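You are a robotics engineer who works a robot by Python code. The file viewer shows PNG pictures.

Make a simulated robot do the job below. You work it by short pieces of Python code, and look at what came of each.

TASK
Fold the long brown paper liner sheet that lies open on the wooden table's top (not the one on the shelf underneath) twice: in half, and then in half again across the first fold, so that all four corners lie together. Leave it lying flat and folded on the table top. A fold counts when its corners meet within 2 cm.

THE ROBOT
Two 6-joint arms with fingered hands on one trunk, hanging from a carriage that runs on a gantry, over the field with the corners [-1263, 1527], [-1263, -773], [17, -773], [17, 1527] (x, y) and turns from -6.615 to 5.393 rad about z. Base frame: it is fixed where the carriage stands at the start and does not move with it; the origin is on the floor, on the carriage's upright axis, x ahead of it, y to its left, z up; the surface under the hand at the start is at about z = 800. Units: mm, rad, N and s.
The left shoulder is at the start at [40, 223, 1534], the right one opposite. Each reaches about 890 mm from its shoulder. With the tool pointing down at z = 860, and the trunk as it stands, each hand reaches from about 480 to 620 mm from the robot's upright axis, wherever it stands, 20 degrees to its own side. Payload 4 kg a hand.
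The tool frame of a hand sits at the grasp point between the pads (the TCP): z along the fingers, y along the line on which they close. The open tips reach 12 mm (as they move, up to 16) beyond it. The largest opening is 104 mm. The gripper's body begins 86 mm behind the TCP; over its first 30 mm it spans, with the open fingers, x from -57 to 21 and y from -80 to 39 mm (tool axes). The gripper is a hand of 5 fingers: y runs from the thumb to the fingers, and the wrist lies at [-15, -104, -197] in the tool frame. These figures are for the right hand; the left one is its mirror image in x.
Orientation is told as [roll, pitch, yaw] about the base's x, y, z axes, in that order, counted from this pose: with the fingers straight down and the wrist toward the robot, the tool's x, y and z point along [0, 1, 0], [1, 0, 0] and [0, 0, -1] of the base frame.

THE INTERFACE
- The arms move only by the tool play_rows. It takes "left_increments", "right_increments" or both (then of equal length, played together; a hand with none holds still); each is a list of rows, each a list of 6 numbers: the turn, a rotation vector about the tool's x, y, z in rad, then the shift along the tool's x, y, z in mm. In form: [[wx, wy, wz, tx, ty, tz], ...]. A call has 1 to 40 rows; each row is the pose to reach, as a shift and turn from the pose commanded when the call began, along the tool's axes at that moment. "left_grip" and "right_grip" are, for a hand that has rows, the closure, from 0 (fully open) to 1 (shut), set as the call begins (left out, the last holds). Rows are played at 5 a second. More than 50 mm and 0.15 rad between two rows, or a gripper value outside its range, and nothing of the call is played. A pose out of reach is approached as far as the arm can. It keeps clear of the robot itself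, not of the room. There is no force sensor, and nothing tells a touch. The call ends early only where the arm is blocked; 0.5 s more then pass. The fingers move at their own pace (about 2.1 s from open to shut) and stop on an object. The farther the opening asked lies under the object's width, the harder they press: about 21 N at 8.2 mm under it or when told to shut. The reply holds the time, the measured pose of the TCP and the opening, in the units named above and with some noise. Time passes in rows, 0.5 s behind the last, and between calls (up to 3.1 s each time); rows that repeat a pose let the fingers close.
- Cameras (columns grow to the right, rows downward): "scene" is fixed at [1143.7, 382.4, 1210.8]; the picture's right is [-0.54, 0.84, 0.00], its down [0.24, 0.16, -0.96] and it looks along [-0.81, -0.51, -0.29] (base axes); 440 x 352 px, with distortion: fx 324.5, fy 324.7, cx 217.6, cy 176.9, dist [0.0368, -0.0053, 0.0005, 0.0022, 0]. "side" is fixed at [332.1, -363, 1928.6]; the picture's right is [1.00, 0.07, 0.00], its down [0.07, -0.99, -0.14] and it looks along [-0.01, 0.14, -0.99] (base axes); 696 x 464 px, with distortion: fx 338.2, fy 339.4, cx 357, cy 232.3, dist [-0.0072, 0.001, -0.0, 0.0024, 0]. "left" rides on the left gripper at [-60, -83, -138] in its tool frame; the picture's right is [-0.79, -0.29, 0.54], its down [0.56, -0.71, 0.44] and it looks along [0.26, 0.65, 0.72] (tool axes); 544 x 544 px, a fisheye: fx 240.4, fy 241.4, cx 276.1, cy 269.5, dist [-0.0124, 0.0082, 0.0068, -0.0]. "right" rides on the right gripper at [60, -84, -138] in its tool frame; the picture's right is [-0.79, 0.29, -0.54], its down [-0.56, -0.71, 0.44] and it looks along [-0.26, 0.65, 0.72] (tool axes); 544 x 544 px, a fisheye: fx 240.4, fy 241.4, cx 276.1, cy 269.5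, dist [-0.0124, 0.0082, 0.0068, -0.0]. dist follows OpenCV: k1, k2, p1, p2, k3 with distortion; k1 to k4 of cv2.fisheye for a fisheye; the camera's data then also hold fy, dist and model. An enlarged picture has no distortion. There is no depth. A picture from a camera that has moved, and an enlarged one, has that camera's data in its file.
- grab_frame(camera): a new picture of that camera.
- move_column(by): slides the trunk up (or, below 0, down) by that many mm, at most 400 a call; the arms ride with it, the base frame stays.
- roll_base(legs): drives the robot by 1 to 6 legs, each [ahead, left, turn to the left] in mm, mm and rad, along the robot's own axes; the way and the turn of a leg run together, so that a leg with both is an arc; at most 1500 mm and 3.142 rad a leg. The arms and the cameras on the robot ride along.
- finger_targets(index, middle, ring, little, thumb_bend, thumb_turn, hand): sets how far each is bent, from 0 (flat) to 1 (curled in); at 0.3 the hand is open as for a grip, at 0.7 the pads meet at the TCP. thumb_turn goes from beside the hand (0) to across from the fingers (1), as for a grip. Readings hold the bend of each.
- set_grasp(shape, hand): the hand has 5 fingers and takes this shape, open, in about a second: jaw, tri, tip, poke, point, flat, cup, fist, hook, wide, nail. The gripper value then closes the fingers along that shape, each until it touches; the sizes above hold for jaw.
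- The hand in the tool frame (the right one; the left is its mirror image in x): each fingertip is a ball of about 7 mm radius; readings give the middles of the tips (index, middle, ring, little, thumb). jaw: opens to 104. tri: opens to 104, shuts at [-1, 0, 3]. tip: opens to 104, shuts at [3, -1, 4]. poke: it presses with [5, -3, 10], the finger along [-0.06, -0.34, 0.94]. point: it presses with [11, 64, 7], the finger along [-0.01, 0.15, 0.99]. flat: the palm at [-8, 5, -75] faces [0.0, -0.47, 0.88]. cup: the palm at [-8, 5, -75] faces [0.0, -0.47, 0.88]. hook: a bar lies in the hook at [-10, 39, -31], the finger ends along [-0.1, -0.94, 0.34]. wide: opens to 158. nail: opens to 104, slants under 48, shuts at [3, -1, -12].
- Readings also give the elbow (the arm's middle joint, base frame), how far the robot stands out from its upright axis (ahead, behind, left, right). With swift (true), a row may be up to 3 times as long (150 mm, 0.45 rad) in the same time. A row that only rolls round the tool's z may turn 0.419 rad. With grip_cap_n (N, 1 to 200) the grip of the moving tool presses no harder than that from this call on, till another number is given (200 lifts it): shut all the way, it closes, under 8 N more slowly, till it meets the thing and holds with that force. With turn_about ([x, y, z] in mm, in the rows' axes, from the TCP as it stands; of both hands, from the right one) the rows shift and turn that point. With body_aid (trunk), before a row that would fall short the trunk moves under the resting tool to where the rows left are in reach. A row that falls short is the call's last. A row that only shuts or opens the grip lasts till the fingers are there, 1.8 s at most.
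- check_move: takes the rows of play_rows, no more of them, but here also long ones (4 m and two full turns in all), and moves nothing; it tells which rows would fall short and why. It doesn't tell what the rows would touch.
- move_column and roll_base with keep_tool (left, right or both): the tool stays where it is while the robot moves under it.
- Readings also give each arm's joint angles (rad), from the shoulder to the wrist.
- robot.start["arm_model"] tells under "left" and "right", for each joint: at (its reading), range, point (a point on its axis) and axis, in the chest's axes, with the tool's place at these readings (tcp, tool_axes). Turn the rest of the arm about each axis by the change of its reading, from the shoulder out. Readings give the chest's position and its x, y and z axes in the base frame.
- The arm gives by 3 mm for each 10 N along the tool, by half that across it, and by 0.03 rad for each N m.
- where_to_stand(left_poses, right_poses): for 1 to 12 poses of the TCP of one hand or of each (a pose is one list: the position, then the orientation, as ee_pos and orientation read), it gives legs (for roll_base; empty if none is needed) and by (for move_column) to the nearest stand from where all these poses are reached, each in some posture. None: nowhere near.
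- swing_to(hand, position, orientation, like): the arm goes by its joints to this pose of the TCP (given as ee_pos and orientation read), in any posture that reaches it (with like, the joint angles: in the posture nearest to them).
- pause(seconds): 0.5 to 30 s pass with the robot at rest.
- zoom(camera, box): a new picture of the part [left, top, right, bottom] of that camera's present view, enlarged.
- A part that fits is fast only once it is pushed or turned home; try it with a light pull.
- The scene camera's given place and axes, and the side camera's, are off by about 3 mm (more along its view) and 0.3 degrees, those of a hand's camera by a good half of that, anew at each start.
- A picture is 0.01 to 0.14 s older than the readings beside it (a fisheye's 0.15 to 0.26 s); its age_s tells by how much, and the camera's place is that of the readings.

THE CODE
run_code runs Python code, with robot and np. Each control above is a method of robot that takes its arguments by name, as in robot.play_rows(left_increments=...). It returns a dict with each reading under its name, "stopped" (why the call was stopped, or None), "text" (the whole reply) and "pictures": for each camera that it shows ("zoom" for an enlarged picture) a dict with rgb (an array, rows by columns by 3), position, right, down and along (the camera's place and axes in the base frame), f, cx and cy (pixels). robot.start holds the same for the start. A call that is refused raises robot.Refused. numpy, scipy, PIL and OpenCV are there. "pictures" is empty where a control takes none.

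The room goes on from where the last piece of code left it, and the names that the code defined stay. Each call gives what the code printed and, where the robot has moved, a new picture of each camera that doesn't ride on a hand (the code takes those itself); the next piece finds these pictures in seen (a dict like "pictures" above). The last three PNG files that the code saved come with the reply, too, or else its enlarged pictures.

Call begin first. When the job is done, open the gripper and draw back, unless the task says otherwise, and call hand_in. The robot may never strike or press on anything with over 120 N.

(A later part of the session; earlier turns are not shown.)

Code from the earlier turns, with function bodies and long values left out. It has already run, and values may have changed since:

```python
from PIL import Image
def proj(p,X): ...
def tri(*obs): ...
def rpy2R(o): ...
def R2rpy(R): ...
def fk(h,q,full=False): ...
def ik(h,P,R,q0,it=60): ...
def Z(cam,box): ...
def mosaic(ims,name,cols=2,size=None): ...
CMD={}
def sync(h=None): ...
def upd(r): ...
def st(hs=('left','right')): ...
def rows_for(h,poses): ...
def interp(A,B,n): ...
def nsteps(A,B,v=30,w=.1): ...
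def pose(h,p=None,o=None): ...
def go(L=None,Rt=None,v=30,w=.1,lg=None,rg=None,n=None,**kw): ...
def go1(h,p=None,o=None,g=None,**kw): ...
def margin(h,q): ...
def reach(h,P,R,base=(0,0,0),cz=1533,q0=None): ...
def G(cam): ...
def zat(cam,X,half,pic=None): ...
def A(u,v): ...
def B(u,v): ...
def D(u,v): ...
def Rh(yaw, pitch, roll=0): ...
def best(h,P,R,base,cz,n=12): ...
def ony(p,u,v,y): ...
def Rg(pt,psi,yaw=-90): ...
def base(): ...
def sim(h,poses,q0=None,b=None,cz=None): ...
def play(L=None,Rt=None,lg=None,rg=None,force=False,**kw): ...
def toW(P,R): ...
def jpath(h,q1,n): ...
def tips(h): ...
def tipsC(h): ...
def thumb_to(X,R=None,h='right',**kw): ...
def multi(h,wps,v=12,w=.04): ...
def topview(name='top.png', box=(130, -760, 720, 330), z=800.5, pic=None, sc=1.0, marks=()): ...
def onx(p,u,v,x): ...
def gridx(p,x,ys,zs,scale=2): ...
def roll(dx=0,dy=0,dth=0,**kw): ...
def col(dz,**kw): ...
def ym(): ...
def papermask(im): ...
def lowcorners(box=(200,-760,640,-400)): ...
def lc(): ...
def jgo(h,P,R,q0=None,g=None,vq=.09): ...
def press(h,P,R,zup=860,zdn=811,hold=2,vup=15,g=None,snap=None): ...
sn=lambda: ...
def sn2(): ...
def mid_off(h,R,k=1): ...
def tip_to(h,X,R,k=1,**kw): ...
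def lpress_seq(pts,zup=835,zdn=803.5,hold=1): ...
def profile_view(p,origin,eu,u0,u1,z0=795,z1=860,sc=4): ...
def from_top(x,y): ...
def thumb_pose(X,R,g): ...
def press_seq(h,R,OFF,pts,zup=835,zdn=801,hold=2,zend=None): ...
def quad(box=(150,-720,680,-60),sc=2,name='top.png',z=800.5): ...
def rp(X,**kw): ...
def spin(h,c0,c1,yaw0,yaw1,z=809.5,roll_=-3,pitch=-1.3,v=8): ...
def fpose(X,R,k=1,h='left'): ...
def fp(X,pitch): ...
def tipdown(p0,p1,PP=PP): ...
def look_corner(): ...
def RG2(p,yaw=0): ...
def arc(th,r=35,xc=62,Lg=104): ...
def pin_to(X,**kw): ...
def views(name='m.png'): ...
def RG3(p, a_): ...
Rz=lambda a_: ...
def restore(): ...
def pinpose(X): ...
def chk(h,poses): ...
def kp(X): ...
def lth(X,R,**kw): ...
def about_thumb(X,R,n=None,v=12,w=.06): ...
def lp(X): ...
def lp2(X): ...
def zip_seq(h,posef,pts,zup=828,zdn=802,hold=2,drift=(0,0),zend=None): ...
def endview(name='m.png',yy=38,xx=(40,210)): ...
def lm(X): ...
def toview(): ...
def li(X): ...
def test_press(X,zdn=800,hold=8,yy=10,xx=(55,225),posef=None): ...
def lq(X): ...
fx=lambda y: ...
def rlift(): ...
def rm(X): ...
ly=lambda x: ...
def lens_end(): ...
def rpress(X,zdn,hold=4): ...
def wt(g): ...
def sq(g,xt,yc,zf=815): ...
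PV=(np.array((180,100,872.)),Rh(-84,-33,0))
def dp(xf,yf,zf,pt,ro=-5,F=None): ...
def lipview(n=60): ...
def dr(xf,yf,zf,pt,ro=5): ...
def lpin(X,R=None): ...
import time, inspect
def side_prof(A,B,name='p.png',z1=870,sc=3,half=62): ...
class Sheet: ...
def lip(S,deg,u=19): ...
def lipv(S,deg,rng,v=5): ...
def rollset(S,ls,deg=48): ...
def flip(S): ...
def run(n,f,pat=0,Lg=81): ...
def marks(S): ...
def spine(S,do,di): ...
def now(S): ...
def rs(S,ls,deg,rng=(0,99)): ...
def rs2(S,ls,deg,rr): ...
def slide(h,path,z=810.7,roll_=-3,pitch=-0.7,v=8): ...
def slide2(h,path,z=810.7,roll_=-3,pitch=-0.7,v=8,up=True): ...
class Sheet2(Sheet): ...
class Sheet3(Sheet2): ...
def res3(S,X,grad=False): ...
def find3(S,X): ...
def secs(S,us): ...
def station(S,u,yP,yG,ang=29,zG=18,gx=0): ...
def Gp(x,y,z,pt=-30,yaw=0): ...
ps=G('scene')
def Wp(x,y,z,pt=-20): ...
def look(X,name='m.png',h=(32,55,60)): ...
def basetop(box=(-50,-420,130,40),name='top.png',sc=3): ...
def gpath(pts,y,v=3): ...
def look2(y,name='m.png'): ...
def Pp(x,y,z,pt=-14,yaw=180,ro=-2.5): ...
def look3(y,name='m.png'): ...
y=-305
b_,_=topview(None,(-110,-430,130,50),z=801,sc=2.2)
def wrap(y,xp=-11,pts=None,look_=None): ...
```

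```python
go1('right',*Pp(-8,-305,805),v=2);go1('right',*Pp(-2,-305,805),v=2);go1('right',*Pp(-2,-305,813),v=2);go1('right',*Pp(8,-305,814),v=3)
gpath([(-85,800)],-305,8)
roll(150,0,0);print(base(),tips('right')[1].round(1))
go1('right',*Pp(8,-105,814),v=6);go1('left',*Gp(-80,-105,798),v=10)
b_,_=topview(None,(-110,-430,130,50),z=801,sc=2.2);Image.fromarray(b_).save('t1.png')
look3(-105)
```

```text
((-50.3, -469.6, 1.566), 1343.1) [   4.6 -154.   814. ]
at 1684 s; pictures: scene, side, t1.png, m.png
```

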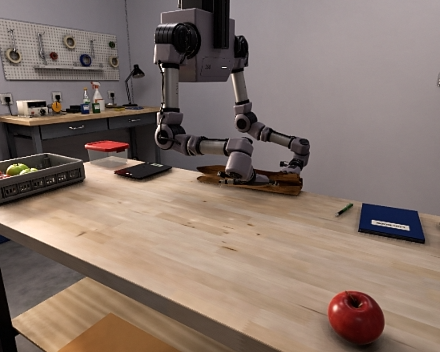

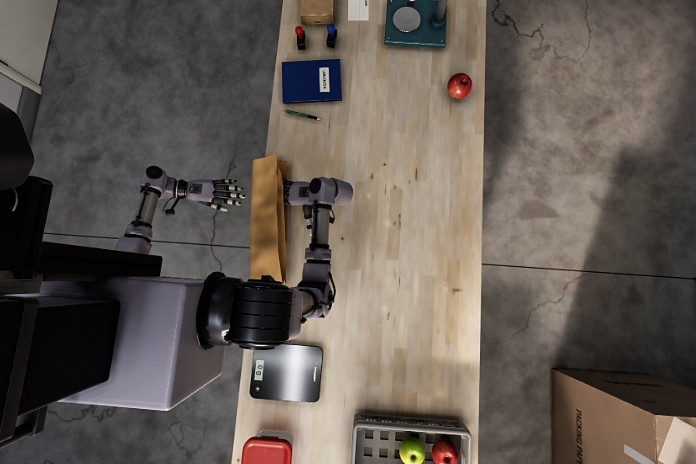

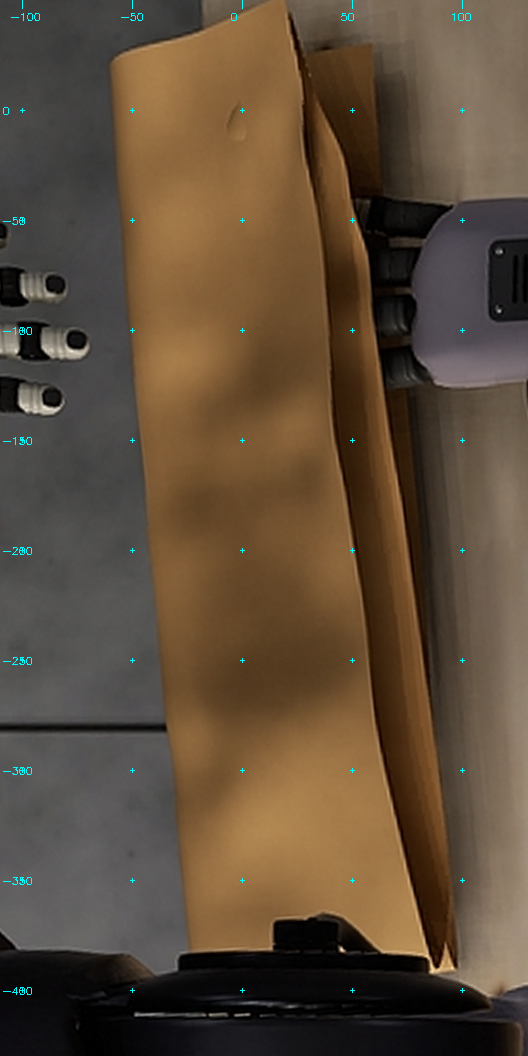

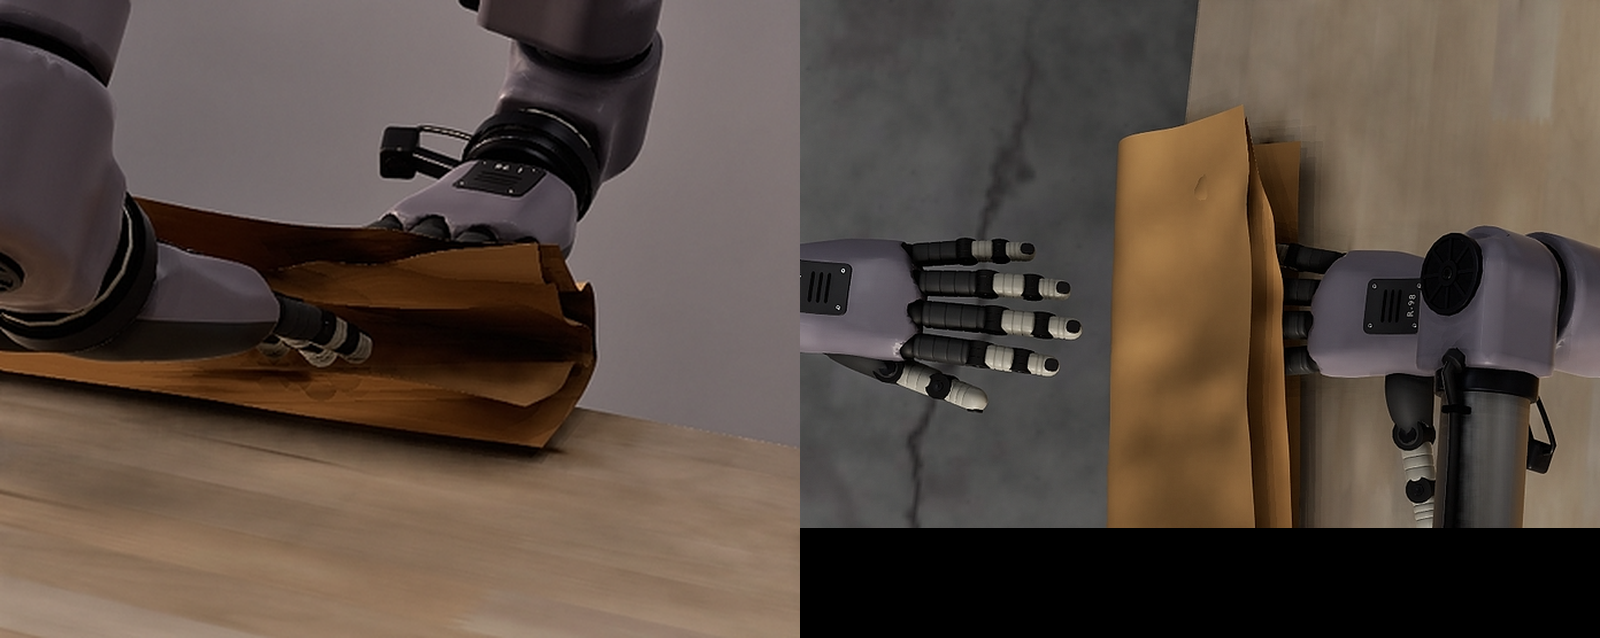

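```python
go1('right',*Pp(0,-105,813,yaw=182.5),v=3,w=.02);go1('right',*Pp(0,-105,803,yaw=182.5),v=2)
go1('right',*Pp(16,-105,803,yaw=177.5),v=2,w=.012);go1('right',*Pp(16,-105,812,yaw=177.5),v=2)
go1('right',*Pp(-6,-105,812),v=2,w=.012)
b_,_=topview(None,(-110,-430,130,50),z=801,sc=2.2);Image.fromarray(b_).save('t1.png')
look3(-105)
```

```text
at 1692 s; pictures: scene, side, t1.png, m.png
```

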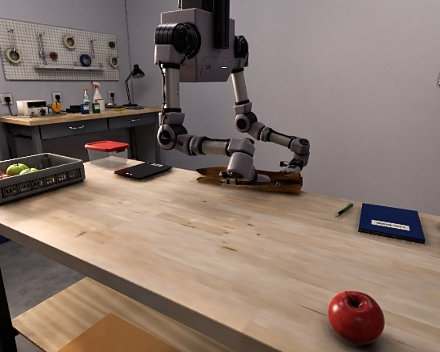

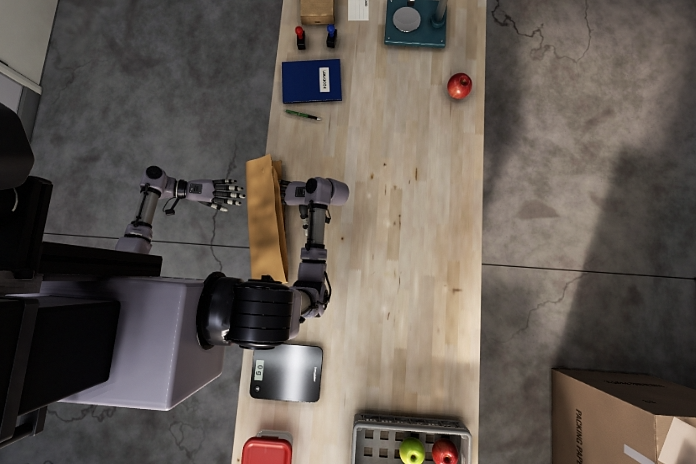

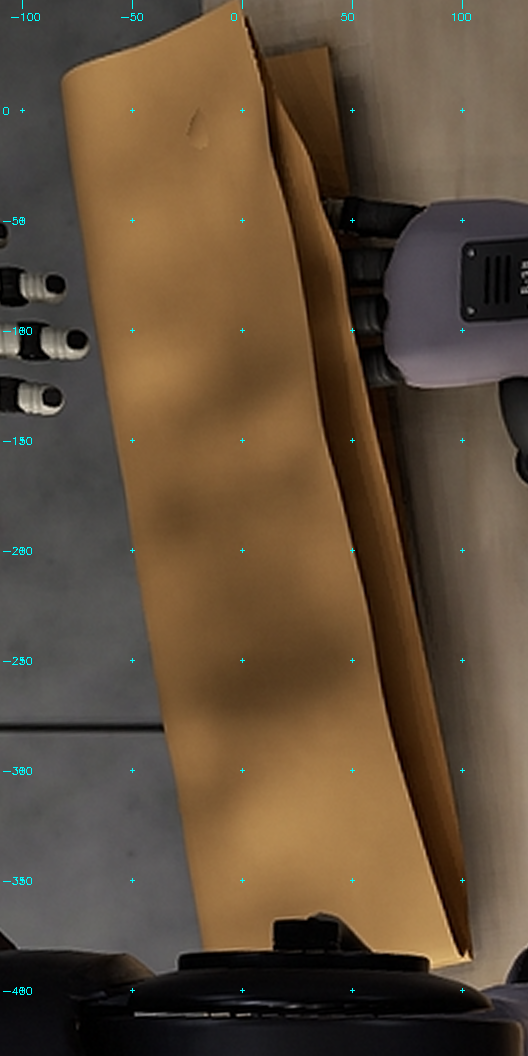

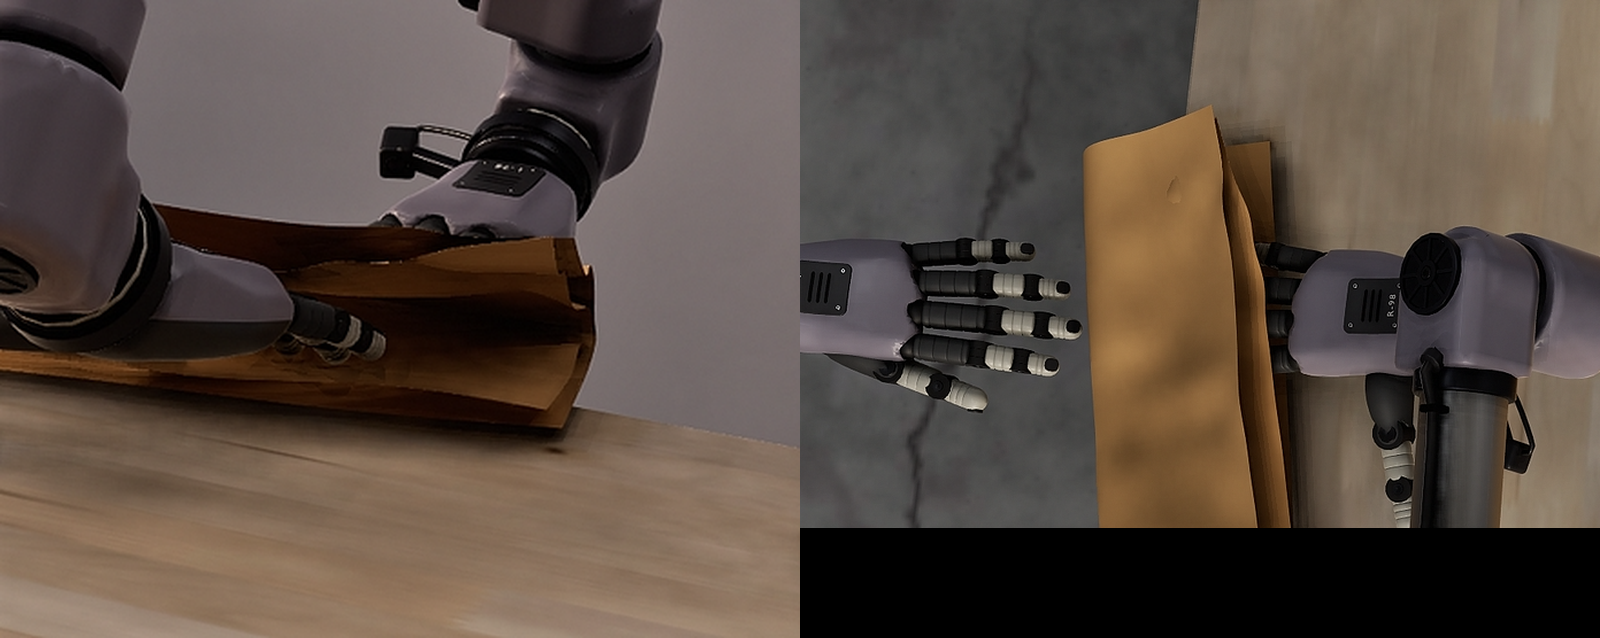

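```python
go1('right',*Pp(-6,-105,803),v=2)
go1('right',*Pp(30,-105,803,yaw=174),v=4,w=.015);go1('right',*Pp(75,-105,803,yaw=171),v=5,w=.015)
b_,_=topview(None,(-70,-430,220,50),z=801,sc=2);Image.fromarray(b_).save('t1.png')
```

```text
at 1699 s; pictures: scene, side, t1.png
```

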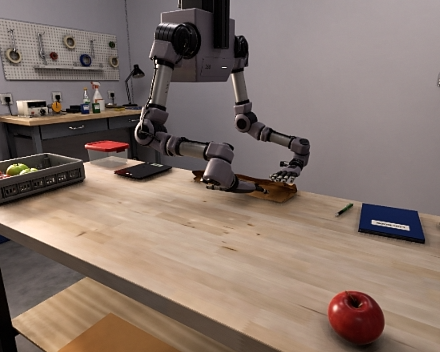

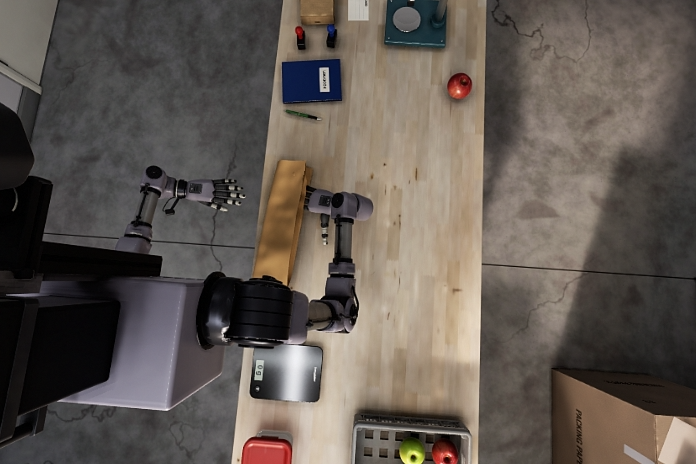

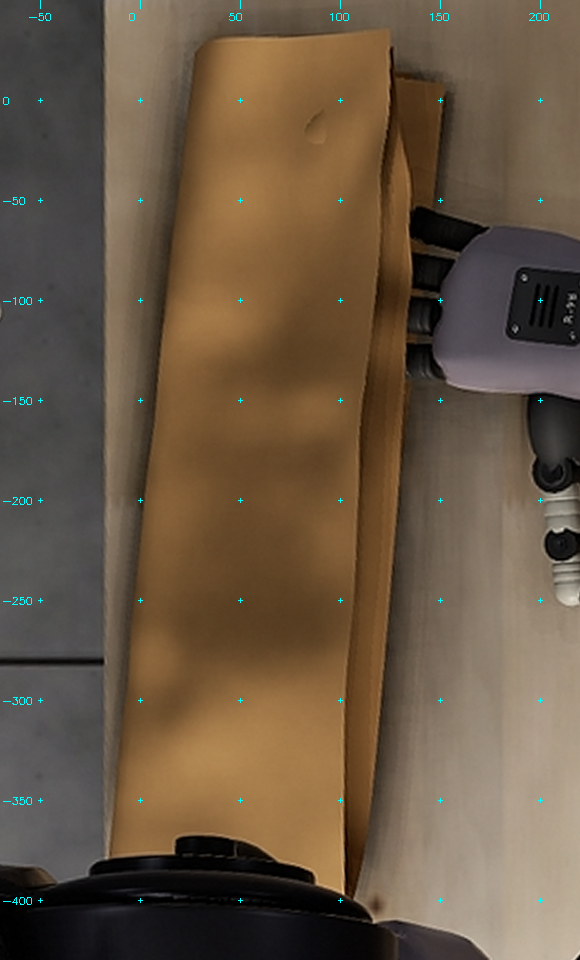

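```python
go1('right',*Pp(75,-105,816,yaw=171),v=3);go1('right',*Pp(120,-120,816,yaw=176),v=8,w=.02);go1('right',*Pp(200,-135,818,yaw=180),v=12,w=.02)
b_,_=topview(None,(-70,-430,300,50),z=801,sc=1.8);Image.fromarray(b_).save('t1.png')
mosaic([zat('scene',(90,-190,830),62,ps)],'m.png',1,1100)
```

```text
at 1704 s; pictures: scene, side, t1.png, m.png
```

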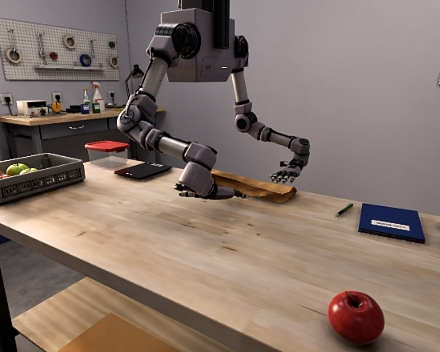

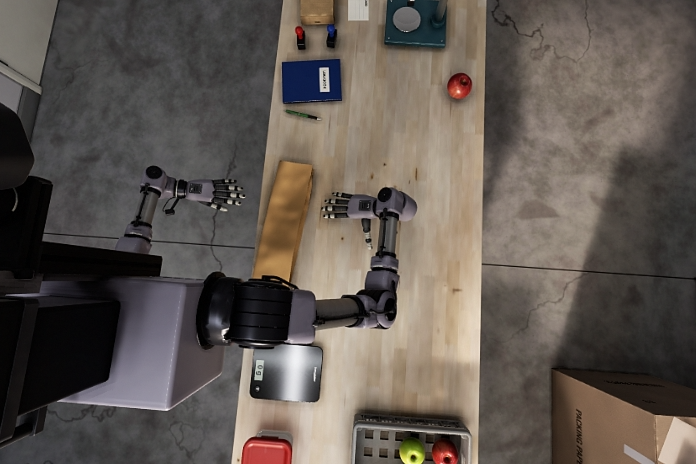

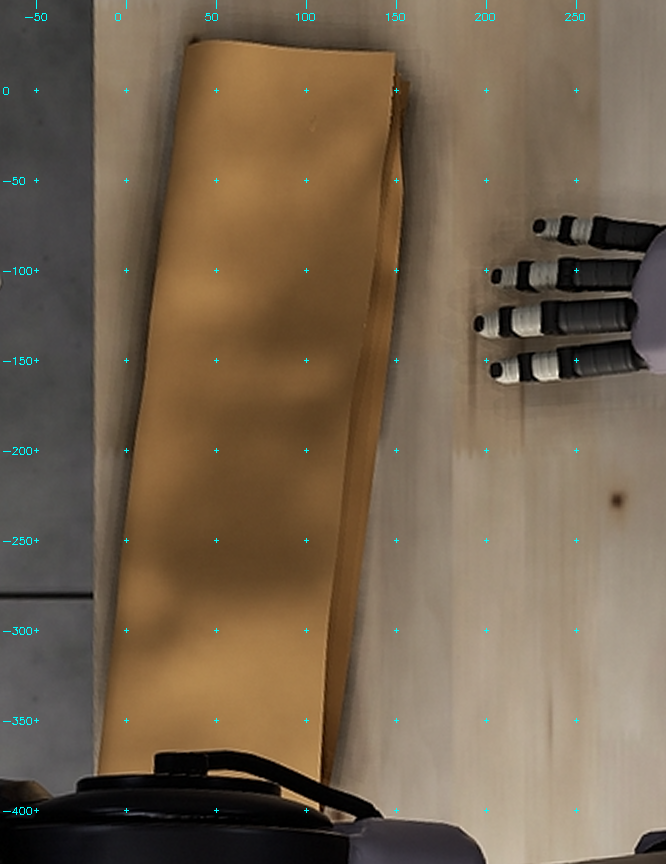

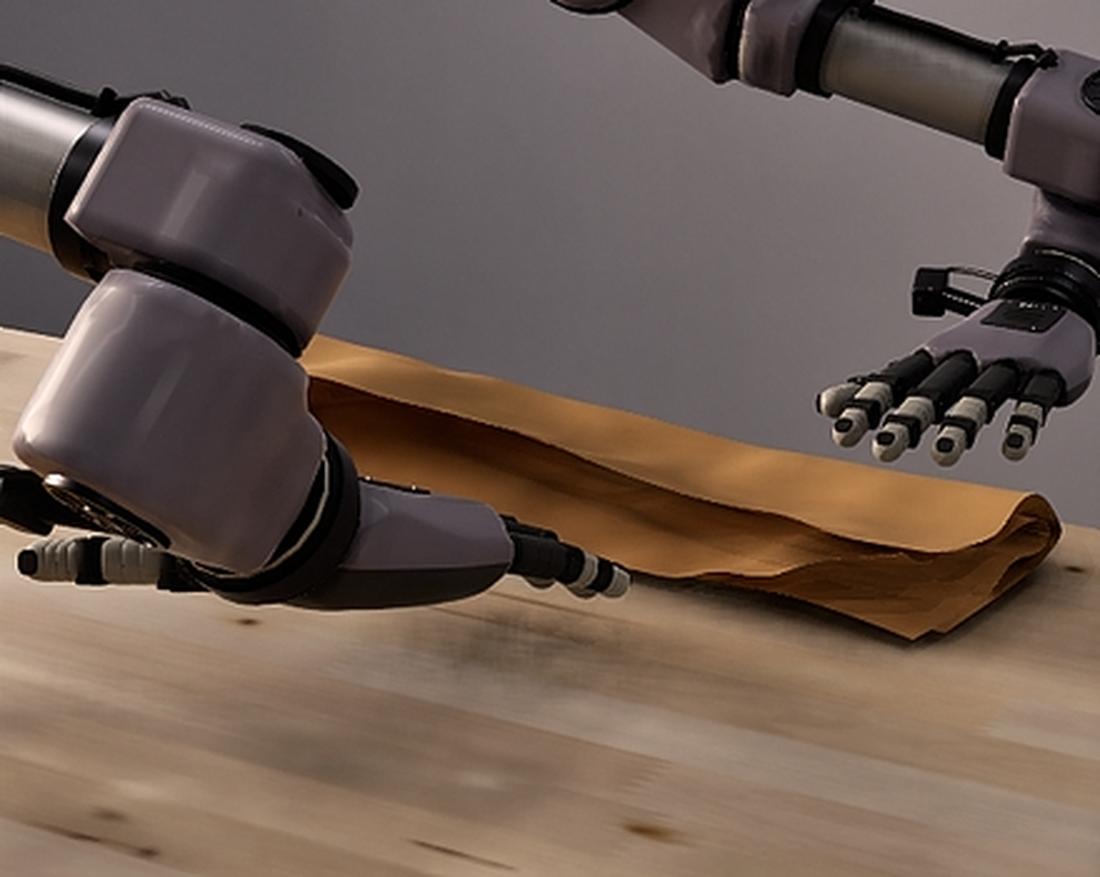

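```python
go1('right',*Pp(220,-135,900),v=20);go1('left',*Gp(-80,-105,900,pt=-14),v=20,w=.06)
roll(-200,-60,0);print(base())
b_,_=topview(None,(-70,-430,300,50),z=801,sc=1.8);Image.fromarray(b_).save('t1.png')
mosaic([zat('scene',(90,-190,830),62,ps)],'m.png',1,1100)
print(chk('left',[Gp(5,-375,805,pt=-14,yaw=-6),Gp(20,-220,805,pt=-14,yaw=-6)])[:300])
```

```text
((4.4, -661.0, 1.565), 1341.6)
every row is in reach
left fingertips at the last pose, as now bent (base frame): [[6.0, -243.0, 808.0], [20.0, -219.0, 804.0], [13.0, -194.0, 807.0], [-9.0, -167.0, 813.0], [-40.0, -264.0, 820.0]]
at 1709 s; pictures: scene, side, t1.png, m.png
```

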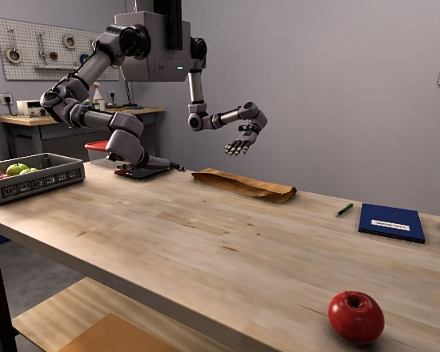

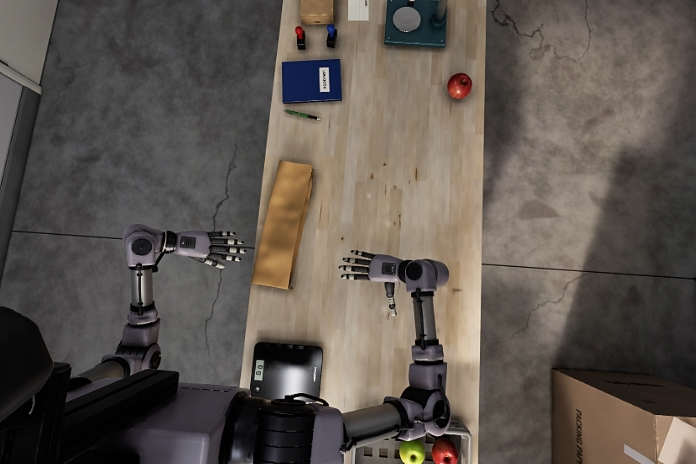

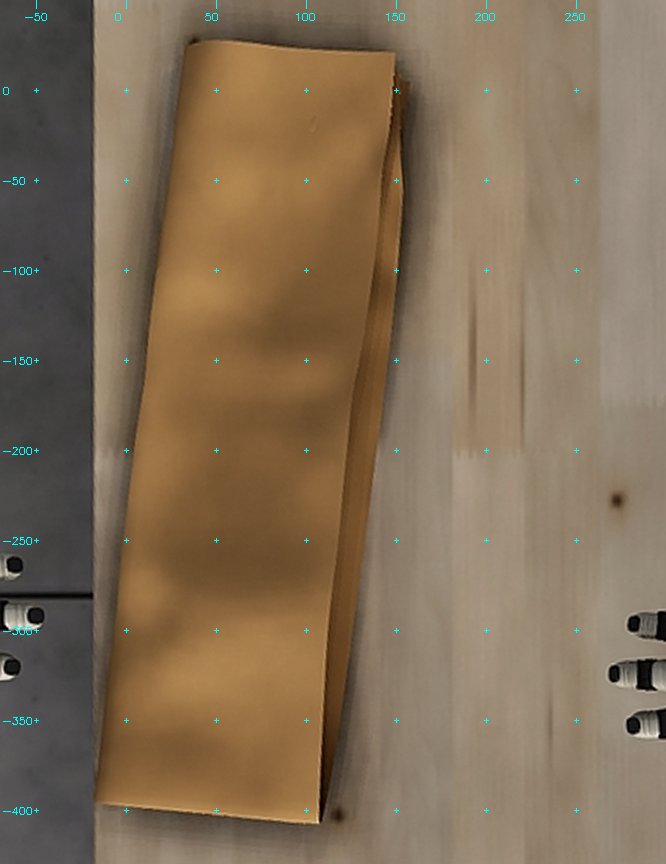

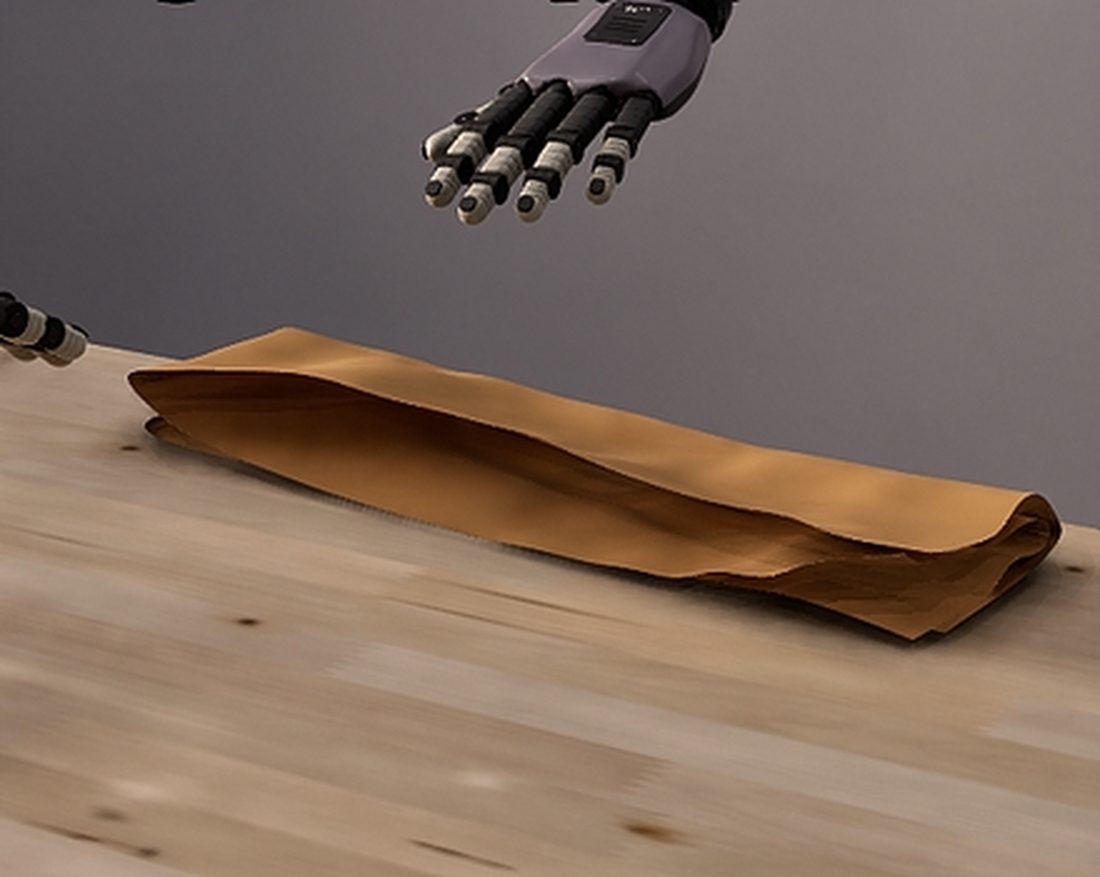

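```python
x0=lambda y:-14+(y+395)*.091
gz=lambda X:Gp(X[0],X[1],X[2],pt=-8,yaw=-5)
pz=lambda X:Pp(X[0],X[1],X[2],pt=-8,yaw=175,ro=-2)
go1('right',*pz((x0(-300)+95,-300,875)),v=20);go1('right',*pz((x0(-300)+95,-300,815)),v=6);go1('right',*pz((x0(-300)+95,-300,805)),v=2)
go1('left',*gz((x0(-365)+15,-365,860)),v=15)
zip_seq('left',gz,[(x0(y)+15,y) for y in(-365,-328,-291,-254,-217)],zup=840,zdn=801,zend=860)
print(tips('right')[1].round(1))
go1('right',*pz((x0(-300)+95,-300,830)),v=4);go1('right',*pz((x0(-300)+100,-300,890)),v=12)
go1('left',*gz((-10,-300,890)),v=20)
roll(215,0,0);print(base())
b_,_=topview(None,(-70,-430,300,50),z=801,sc=1.8);Image.fromarray(b_).save('t1.png')
```

```text
[  86.1 -299.9  808.3]
((7.5, -441.7, 1.572), 1342.6)
at 1739 s; pictures: scene, side, t1.png
```

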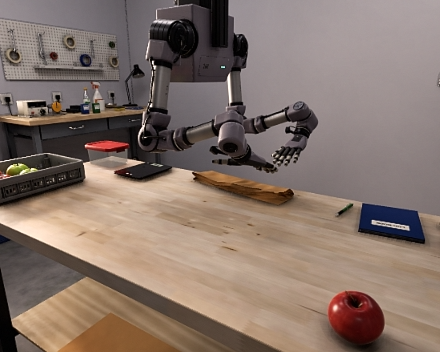

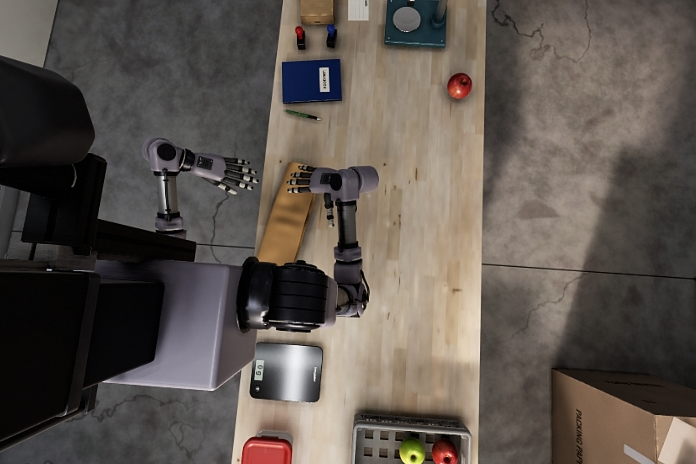

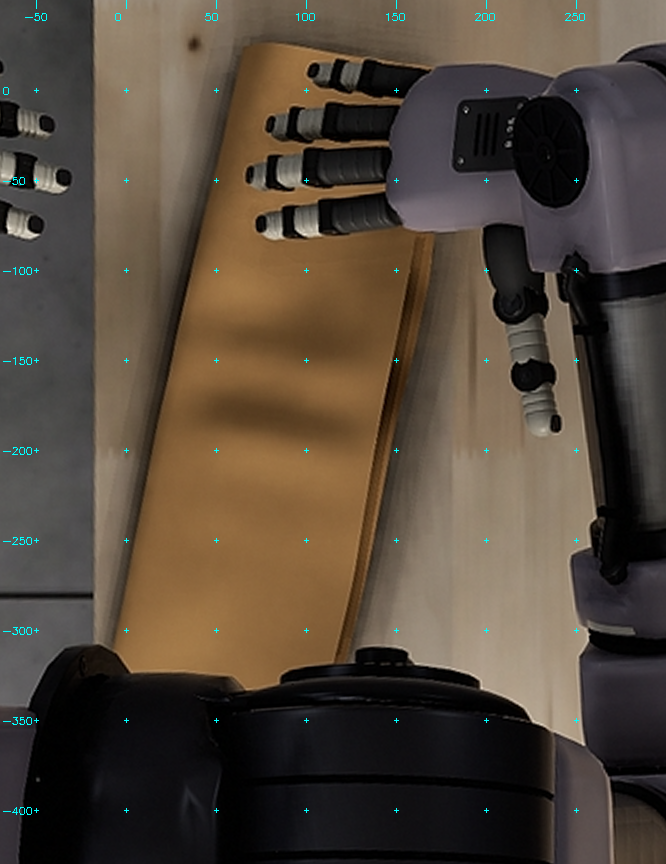

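```python
x0=lambda y:12+(y+215)*.2
gz=lambda X:Gp(X[0],X[1],X[2],pt=-12,yaw=-11)
pz=lambda X:Pp(X[0],X[1],X[2],pt=-10,yaw=169,ro=-2)
print(chk('left',[gz((x0(-180)+15,-180,801)),gz((x0(-80)+15,-80,801)),gz((x0(-5)+15,-5,801))])[:400])
```

```text
every row is in reach
left fingertips at the last pose, as now bent (base frame): [[53.0, -31.0, 803.0], [68.0, -8.0, 801.0], [63.0, 18.0, 803.0], [44.0, 46.0, 810.0], [6.0, -48.0, 817.0]]
at 1739 s; pictures: scene, side
```

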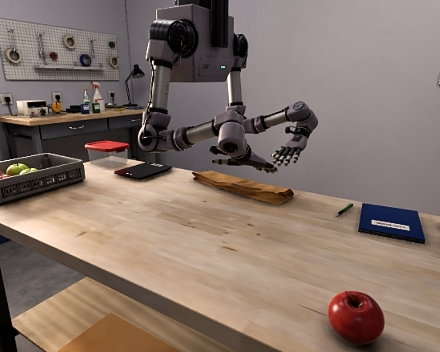

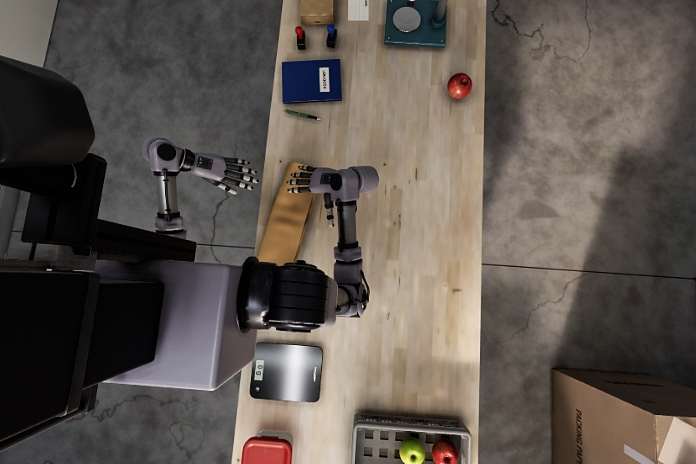

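```python
X=(x0(-80)+95,-95)
go1('right',*pz((*X,870)),v=15);go1('right',*pz((*X,815)),v=6);go1('right',*pz((*X,802.5)),v=2);print(tips('right')[:3].round(1).tolist())
go1('left',*gz((x0(-185)+15,-185,865)),v=15)
zip_seq('left',gz,[(x0(y)+15,y) for y in(-185,-150,-115)],zup=840,zdn=802,zend=0)
b_,_=topview(None,(-70,-300,260,60),z=801,sc=2.2);mosaic([b_,zat('scene',(90,-40,830),34,ps)],'m.png',2,760)
```

```text
[[136.9, -123.7, 810.2], [131.9, -97.4, 807.8], [147.8, -74.3, 808.6]]
Traceback (most recent call last):
  File "code206", line 3, in <module>
    go1('left',*gz((x0(-185)+15,-185,865)),v=15)
    ~~~^^^^^^^^^^^^^^^^^^^^^^^^^^^^^^^^^^^^^^^^^
  File "code5", line 49, in go1
    if h=='left': return go(L=pose(h,p,o),lg=g,**kw)
                         ~~^^^^^^^^^^^^^^^^^^^^^^^^^
  File "code5", line 47, in go
    return play(interp(CMD['left'],L,n) if L is not None else None,interp(CMD['right'],Rt,n) if Rt is not None else None,lg,rg,**kw)
  File "code21", line 17, in play
    if 'fall short' in t and 'would fall short' in t: raise RuntimeError(t[:500])
                                                      ^^^^^^^^^^^^^^^^^^^^^^^^^^^
RuntimeError: left hand would fall short: row 8 (row 8: the arm would meet the robot's body; short by 14.0 mm and 0.017 rad; another posture of the arm reaches the last pose; with body_aid the robot looks for a place from which the rows are in reach)
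left fingertips at the last pose, as now bent (base frame): [[17.0, -210.0, 867.0], [32.0, -188.0, 865.0], [27.0, -162.0, 867.0], [8.0, -133.0, 874.0], [-30.0, -228.0, 882.0]]
at 1745 s; pictures: scene, side
```

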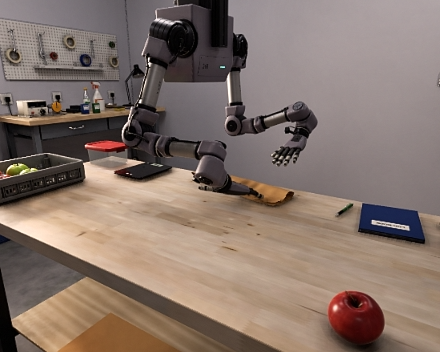

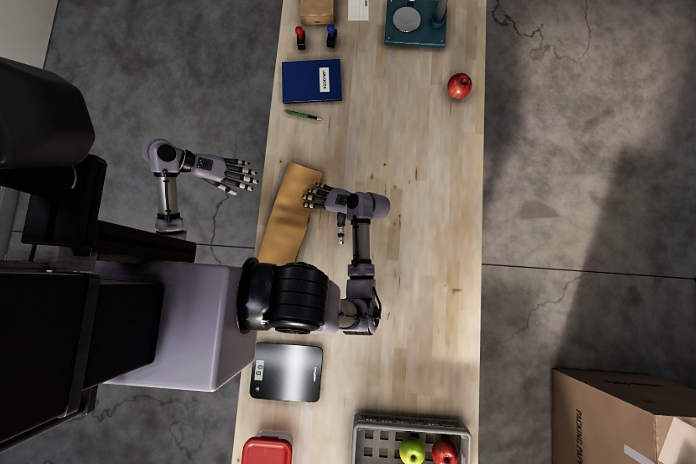

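```python
cm=CMD['right'];col(40,keep_tool='both');go1('right',*pz((*X,802.5)),v=2)
go1('left',*gz((x0(-150)+10,-150,855)),v=15);go1('left',*gz((x0(-185)+15,-185,842)),v=15)
zip_seq('left',gz,[(x0(y)+15,y) for y in(-185,-150,-115)],zup=840,zdn=802,zend=0)
b_,_=topview(None,(-70,-300,260,60),z=801,sc=2.2);mosaic([b_,zat('scene',(90,-40,830),34,ps)],'m.png',2,760)
```

```text
at 1759 s; pictures: scene, side, m.png
```

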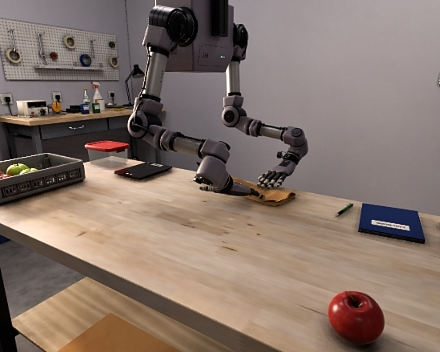

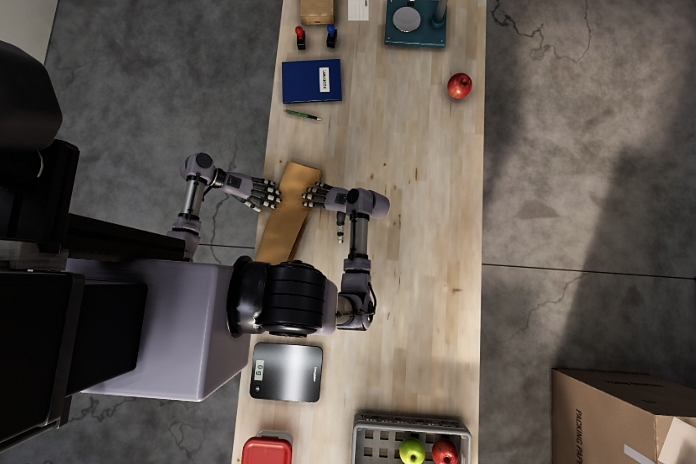

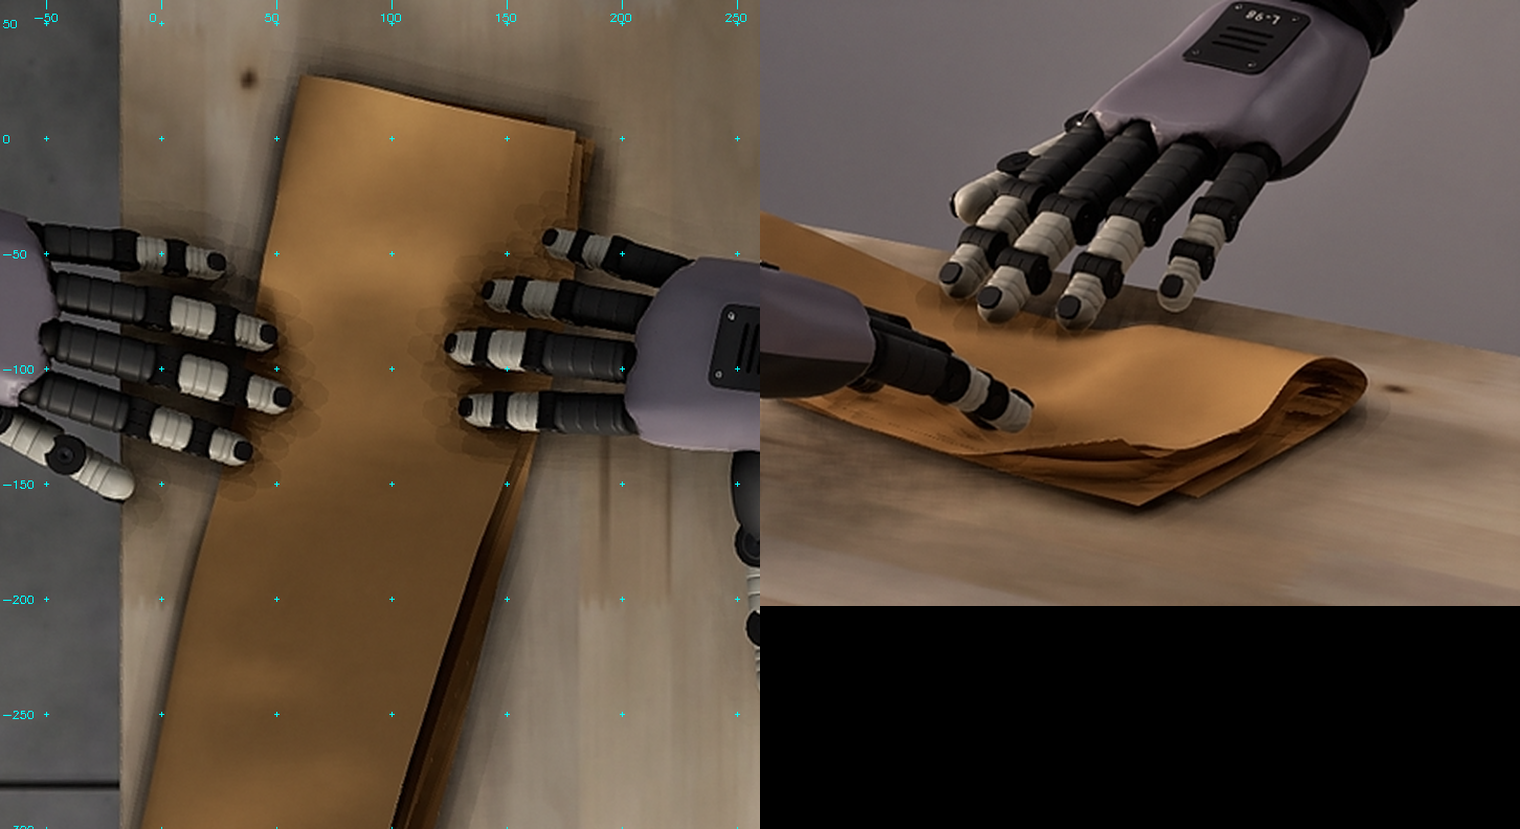

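```python
zip_seq('left',gz,[(x0(y)+19,y) for y in(-82,-50,-18,5)],zup=838,zdn=802,zend=0)
b_,_=topview(None,(-20,-150,240,60),z=801,sc=3);mosaic([b_,zat('scene',(110,-20,820),26,ps)],'m1.png',2,760)
go1('left',*gz((x0(5)+19,5,835)),v=5);go1('left',*gz((-30,-20,890)),v=15)
go1('right',*pz((*X,830)),v=4);go1('right',*pz((X[0]+40,X[1]-10,900)),v=12);go1('right',*pz((330,-120,980)),v=25)
b_,_=topview(None,(-70,-430,300,60),z=801,sc=1.8);Image.fromarray(b_).save('t1.png')
mosaic([zat('scene',(110,-190,820),62,ps)],'m.png',1,1200)
```

```text
at 1782 s; pictures: scene, side, m1.png, t1.png, m.png
```

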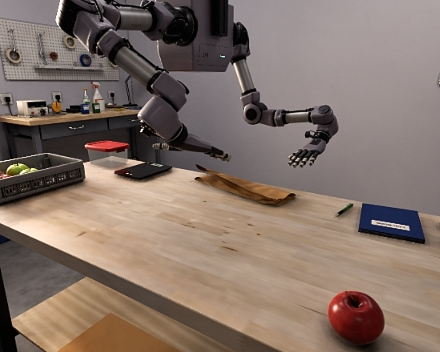

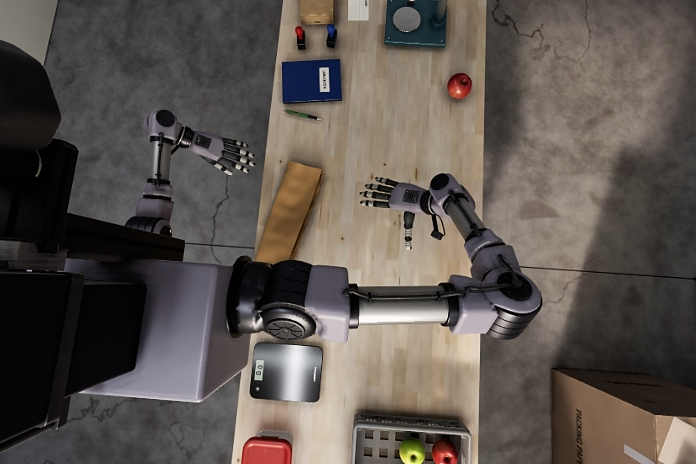

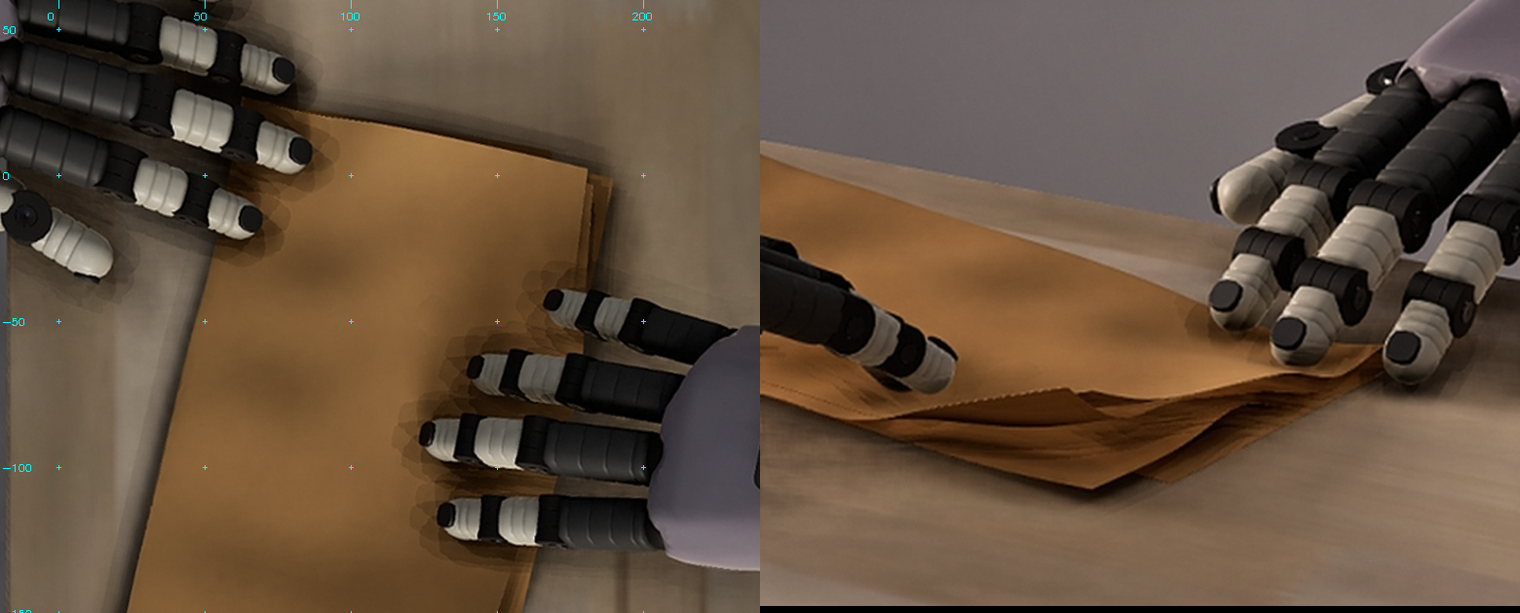

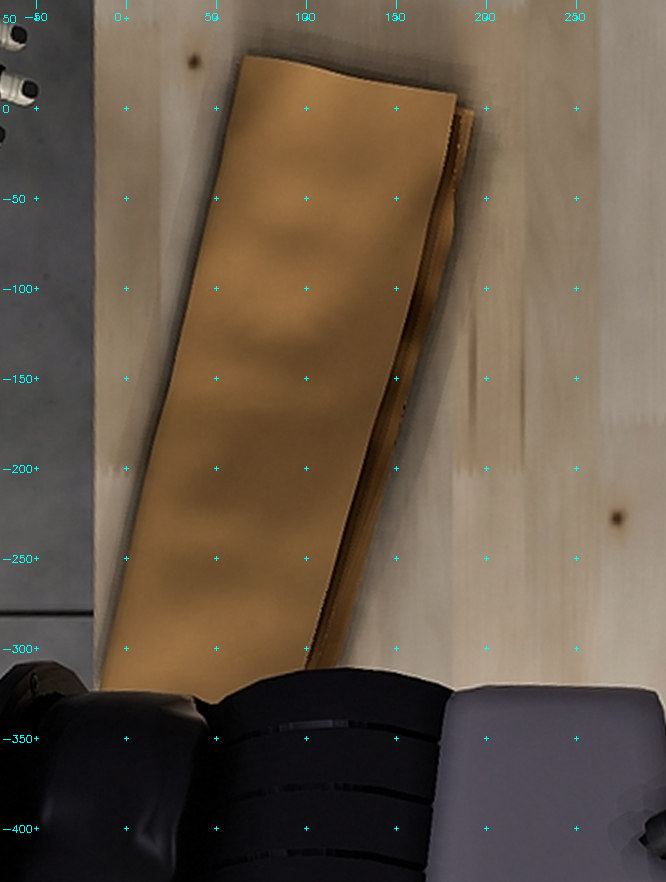

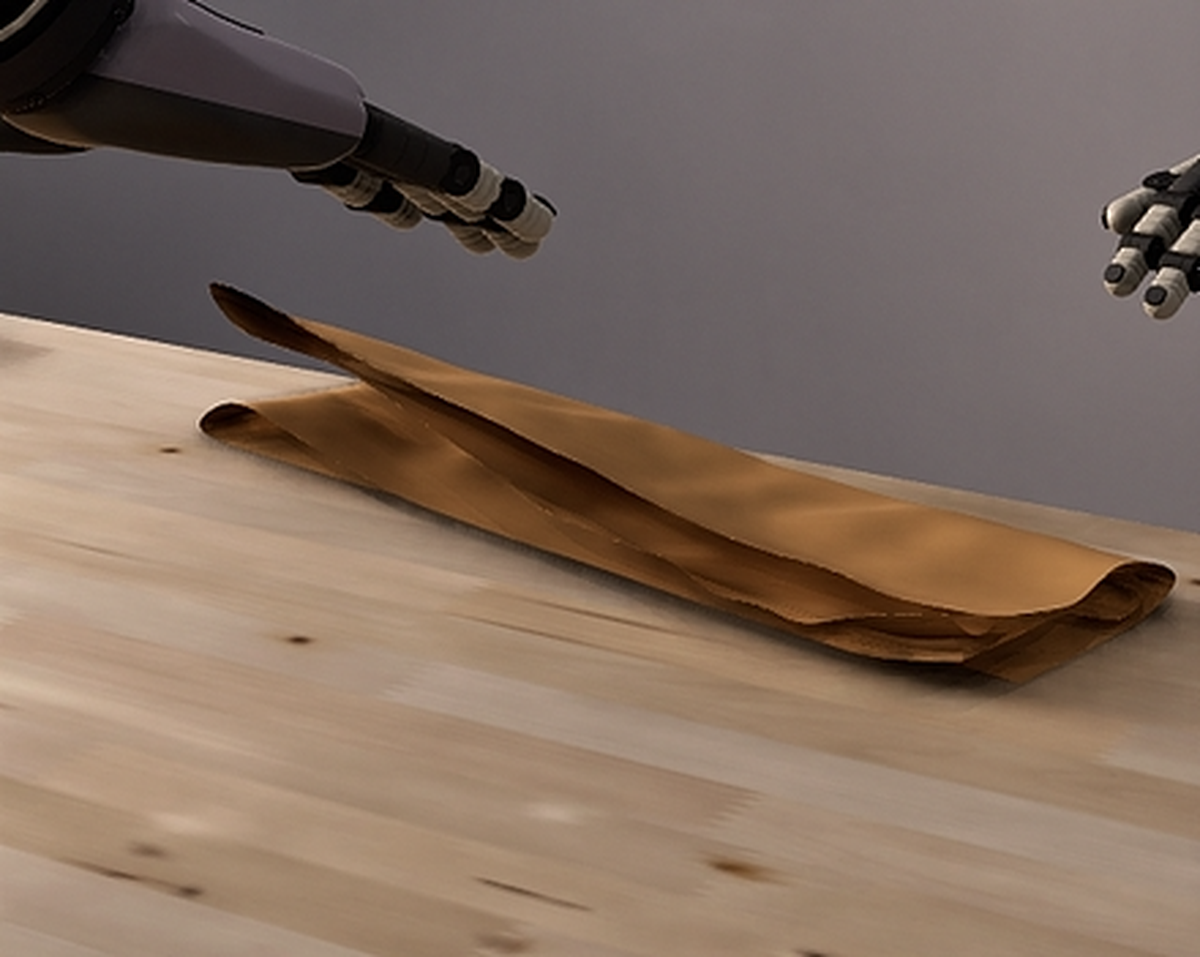

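```python
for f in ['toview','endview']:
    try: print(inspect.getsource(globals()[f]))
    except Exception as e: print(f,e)
print(PV);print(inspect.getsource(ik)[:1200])
p0=robot.start['pictures']['side']
im,raw=topview(None,(130,-760,720,330),pic=p0,sc=1.2);Image.fromarray(im).save('t0.png')
```

```text
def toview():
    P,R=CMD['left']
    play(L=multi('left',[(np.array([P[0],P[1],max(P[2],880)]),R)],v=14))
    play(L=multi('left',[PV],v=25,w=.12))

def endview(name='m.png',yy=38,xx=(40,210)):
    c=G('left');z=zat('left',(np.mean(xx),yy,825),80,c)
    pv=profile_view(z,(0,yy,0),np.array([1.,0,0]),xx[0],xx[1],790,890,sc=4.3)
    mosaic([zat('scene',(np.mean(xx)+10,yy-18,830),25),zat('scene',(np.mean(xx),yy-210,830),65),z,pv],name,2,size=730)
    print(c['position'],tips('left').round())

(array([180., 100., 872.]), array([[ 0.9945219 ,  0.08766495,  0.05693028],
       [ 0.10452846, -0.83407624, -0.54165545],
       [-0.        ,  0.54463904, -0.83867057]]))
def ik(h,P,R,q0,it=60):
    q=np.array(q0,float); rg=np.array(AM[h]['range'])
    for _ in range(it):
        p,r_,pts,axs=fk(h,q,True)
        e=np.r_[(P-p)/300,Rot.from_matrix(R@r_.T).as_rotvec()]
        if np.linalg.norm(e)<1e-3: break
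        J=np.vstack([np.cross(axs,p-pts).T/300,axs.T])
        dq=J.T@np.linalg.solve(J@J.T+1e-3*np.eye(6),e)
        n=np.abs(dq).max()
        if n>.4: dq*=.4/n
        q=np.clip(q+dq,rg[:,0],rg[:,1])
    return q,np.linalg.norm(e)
at 1782 s; pictures: t0.png
```

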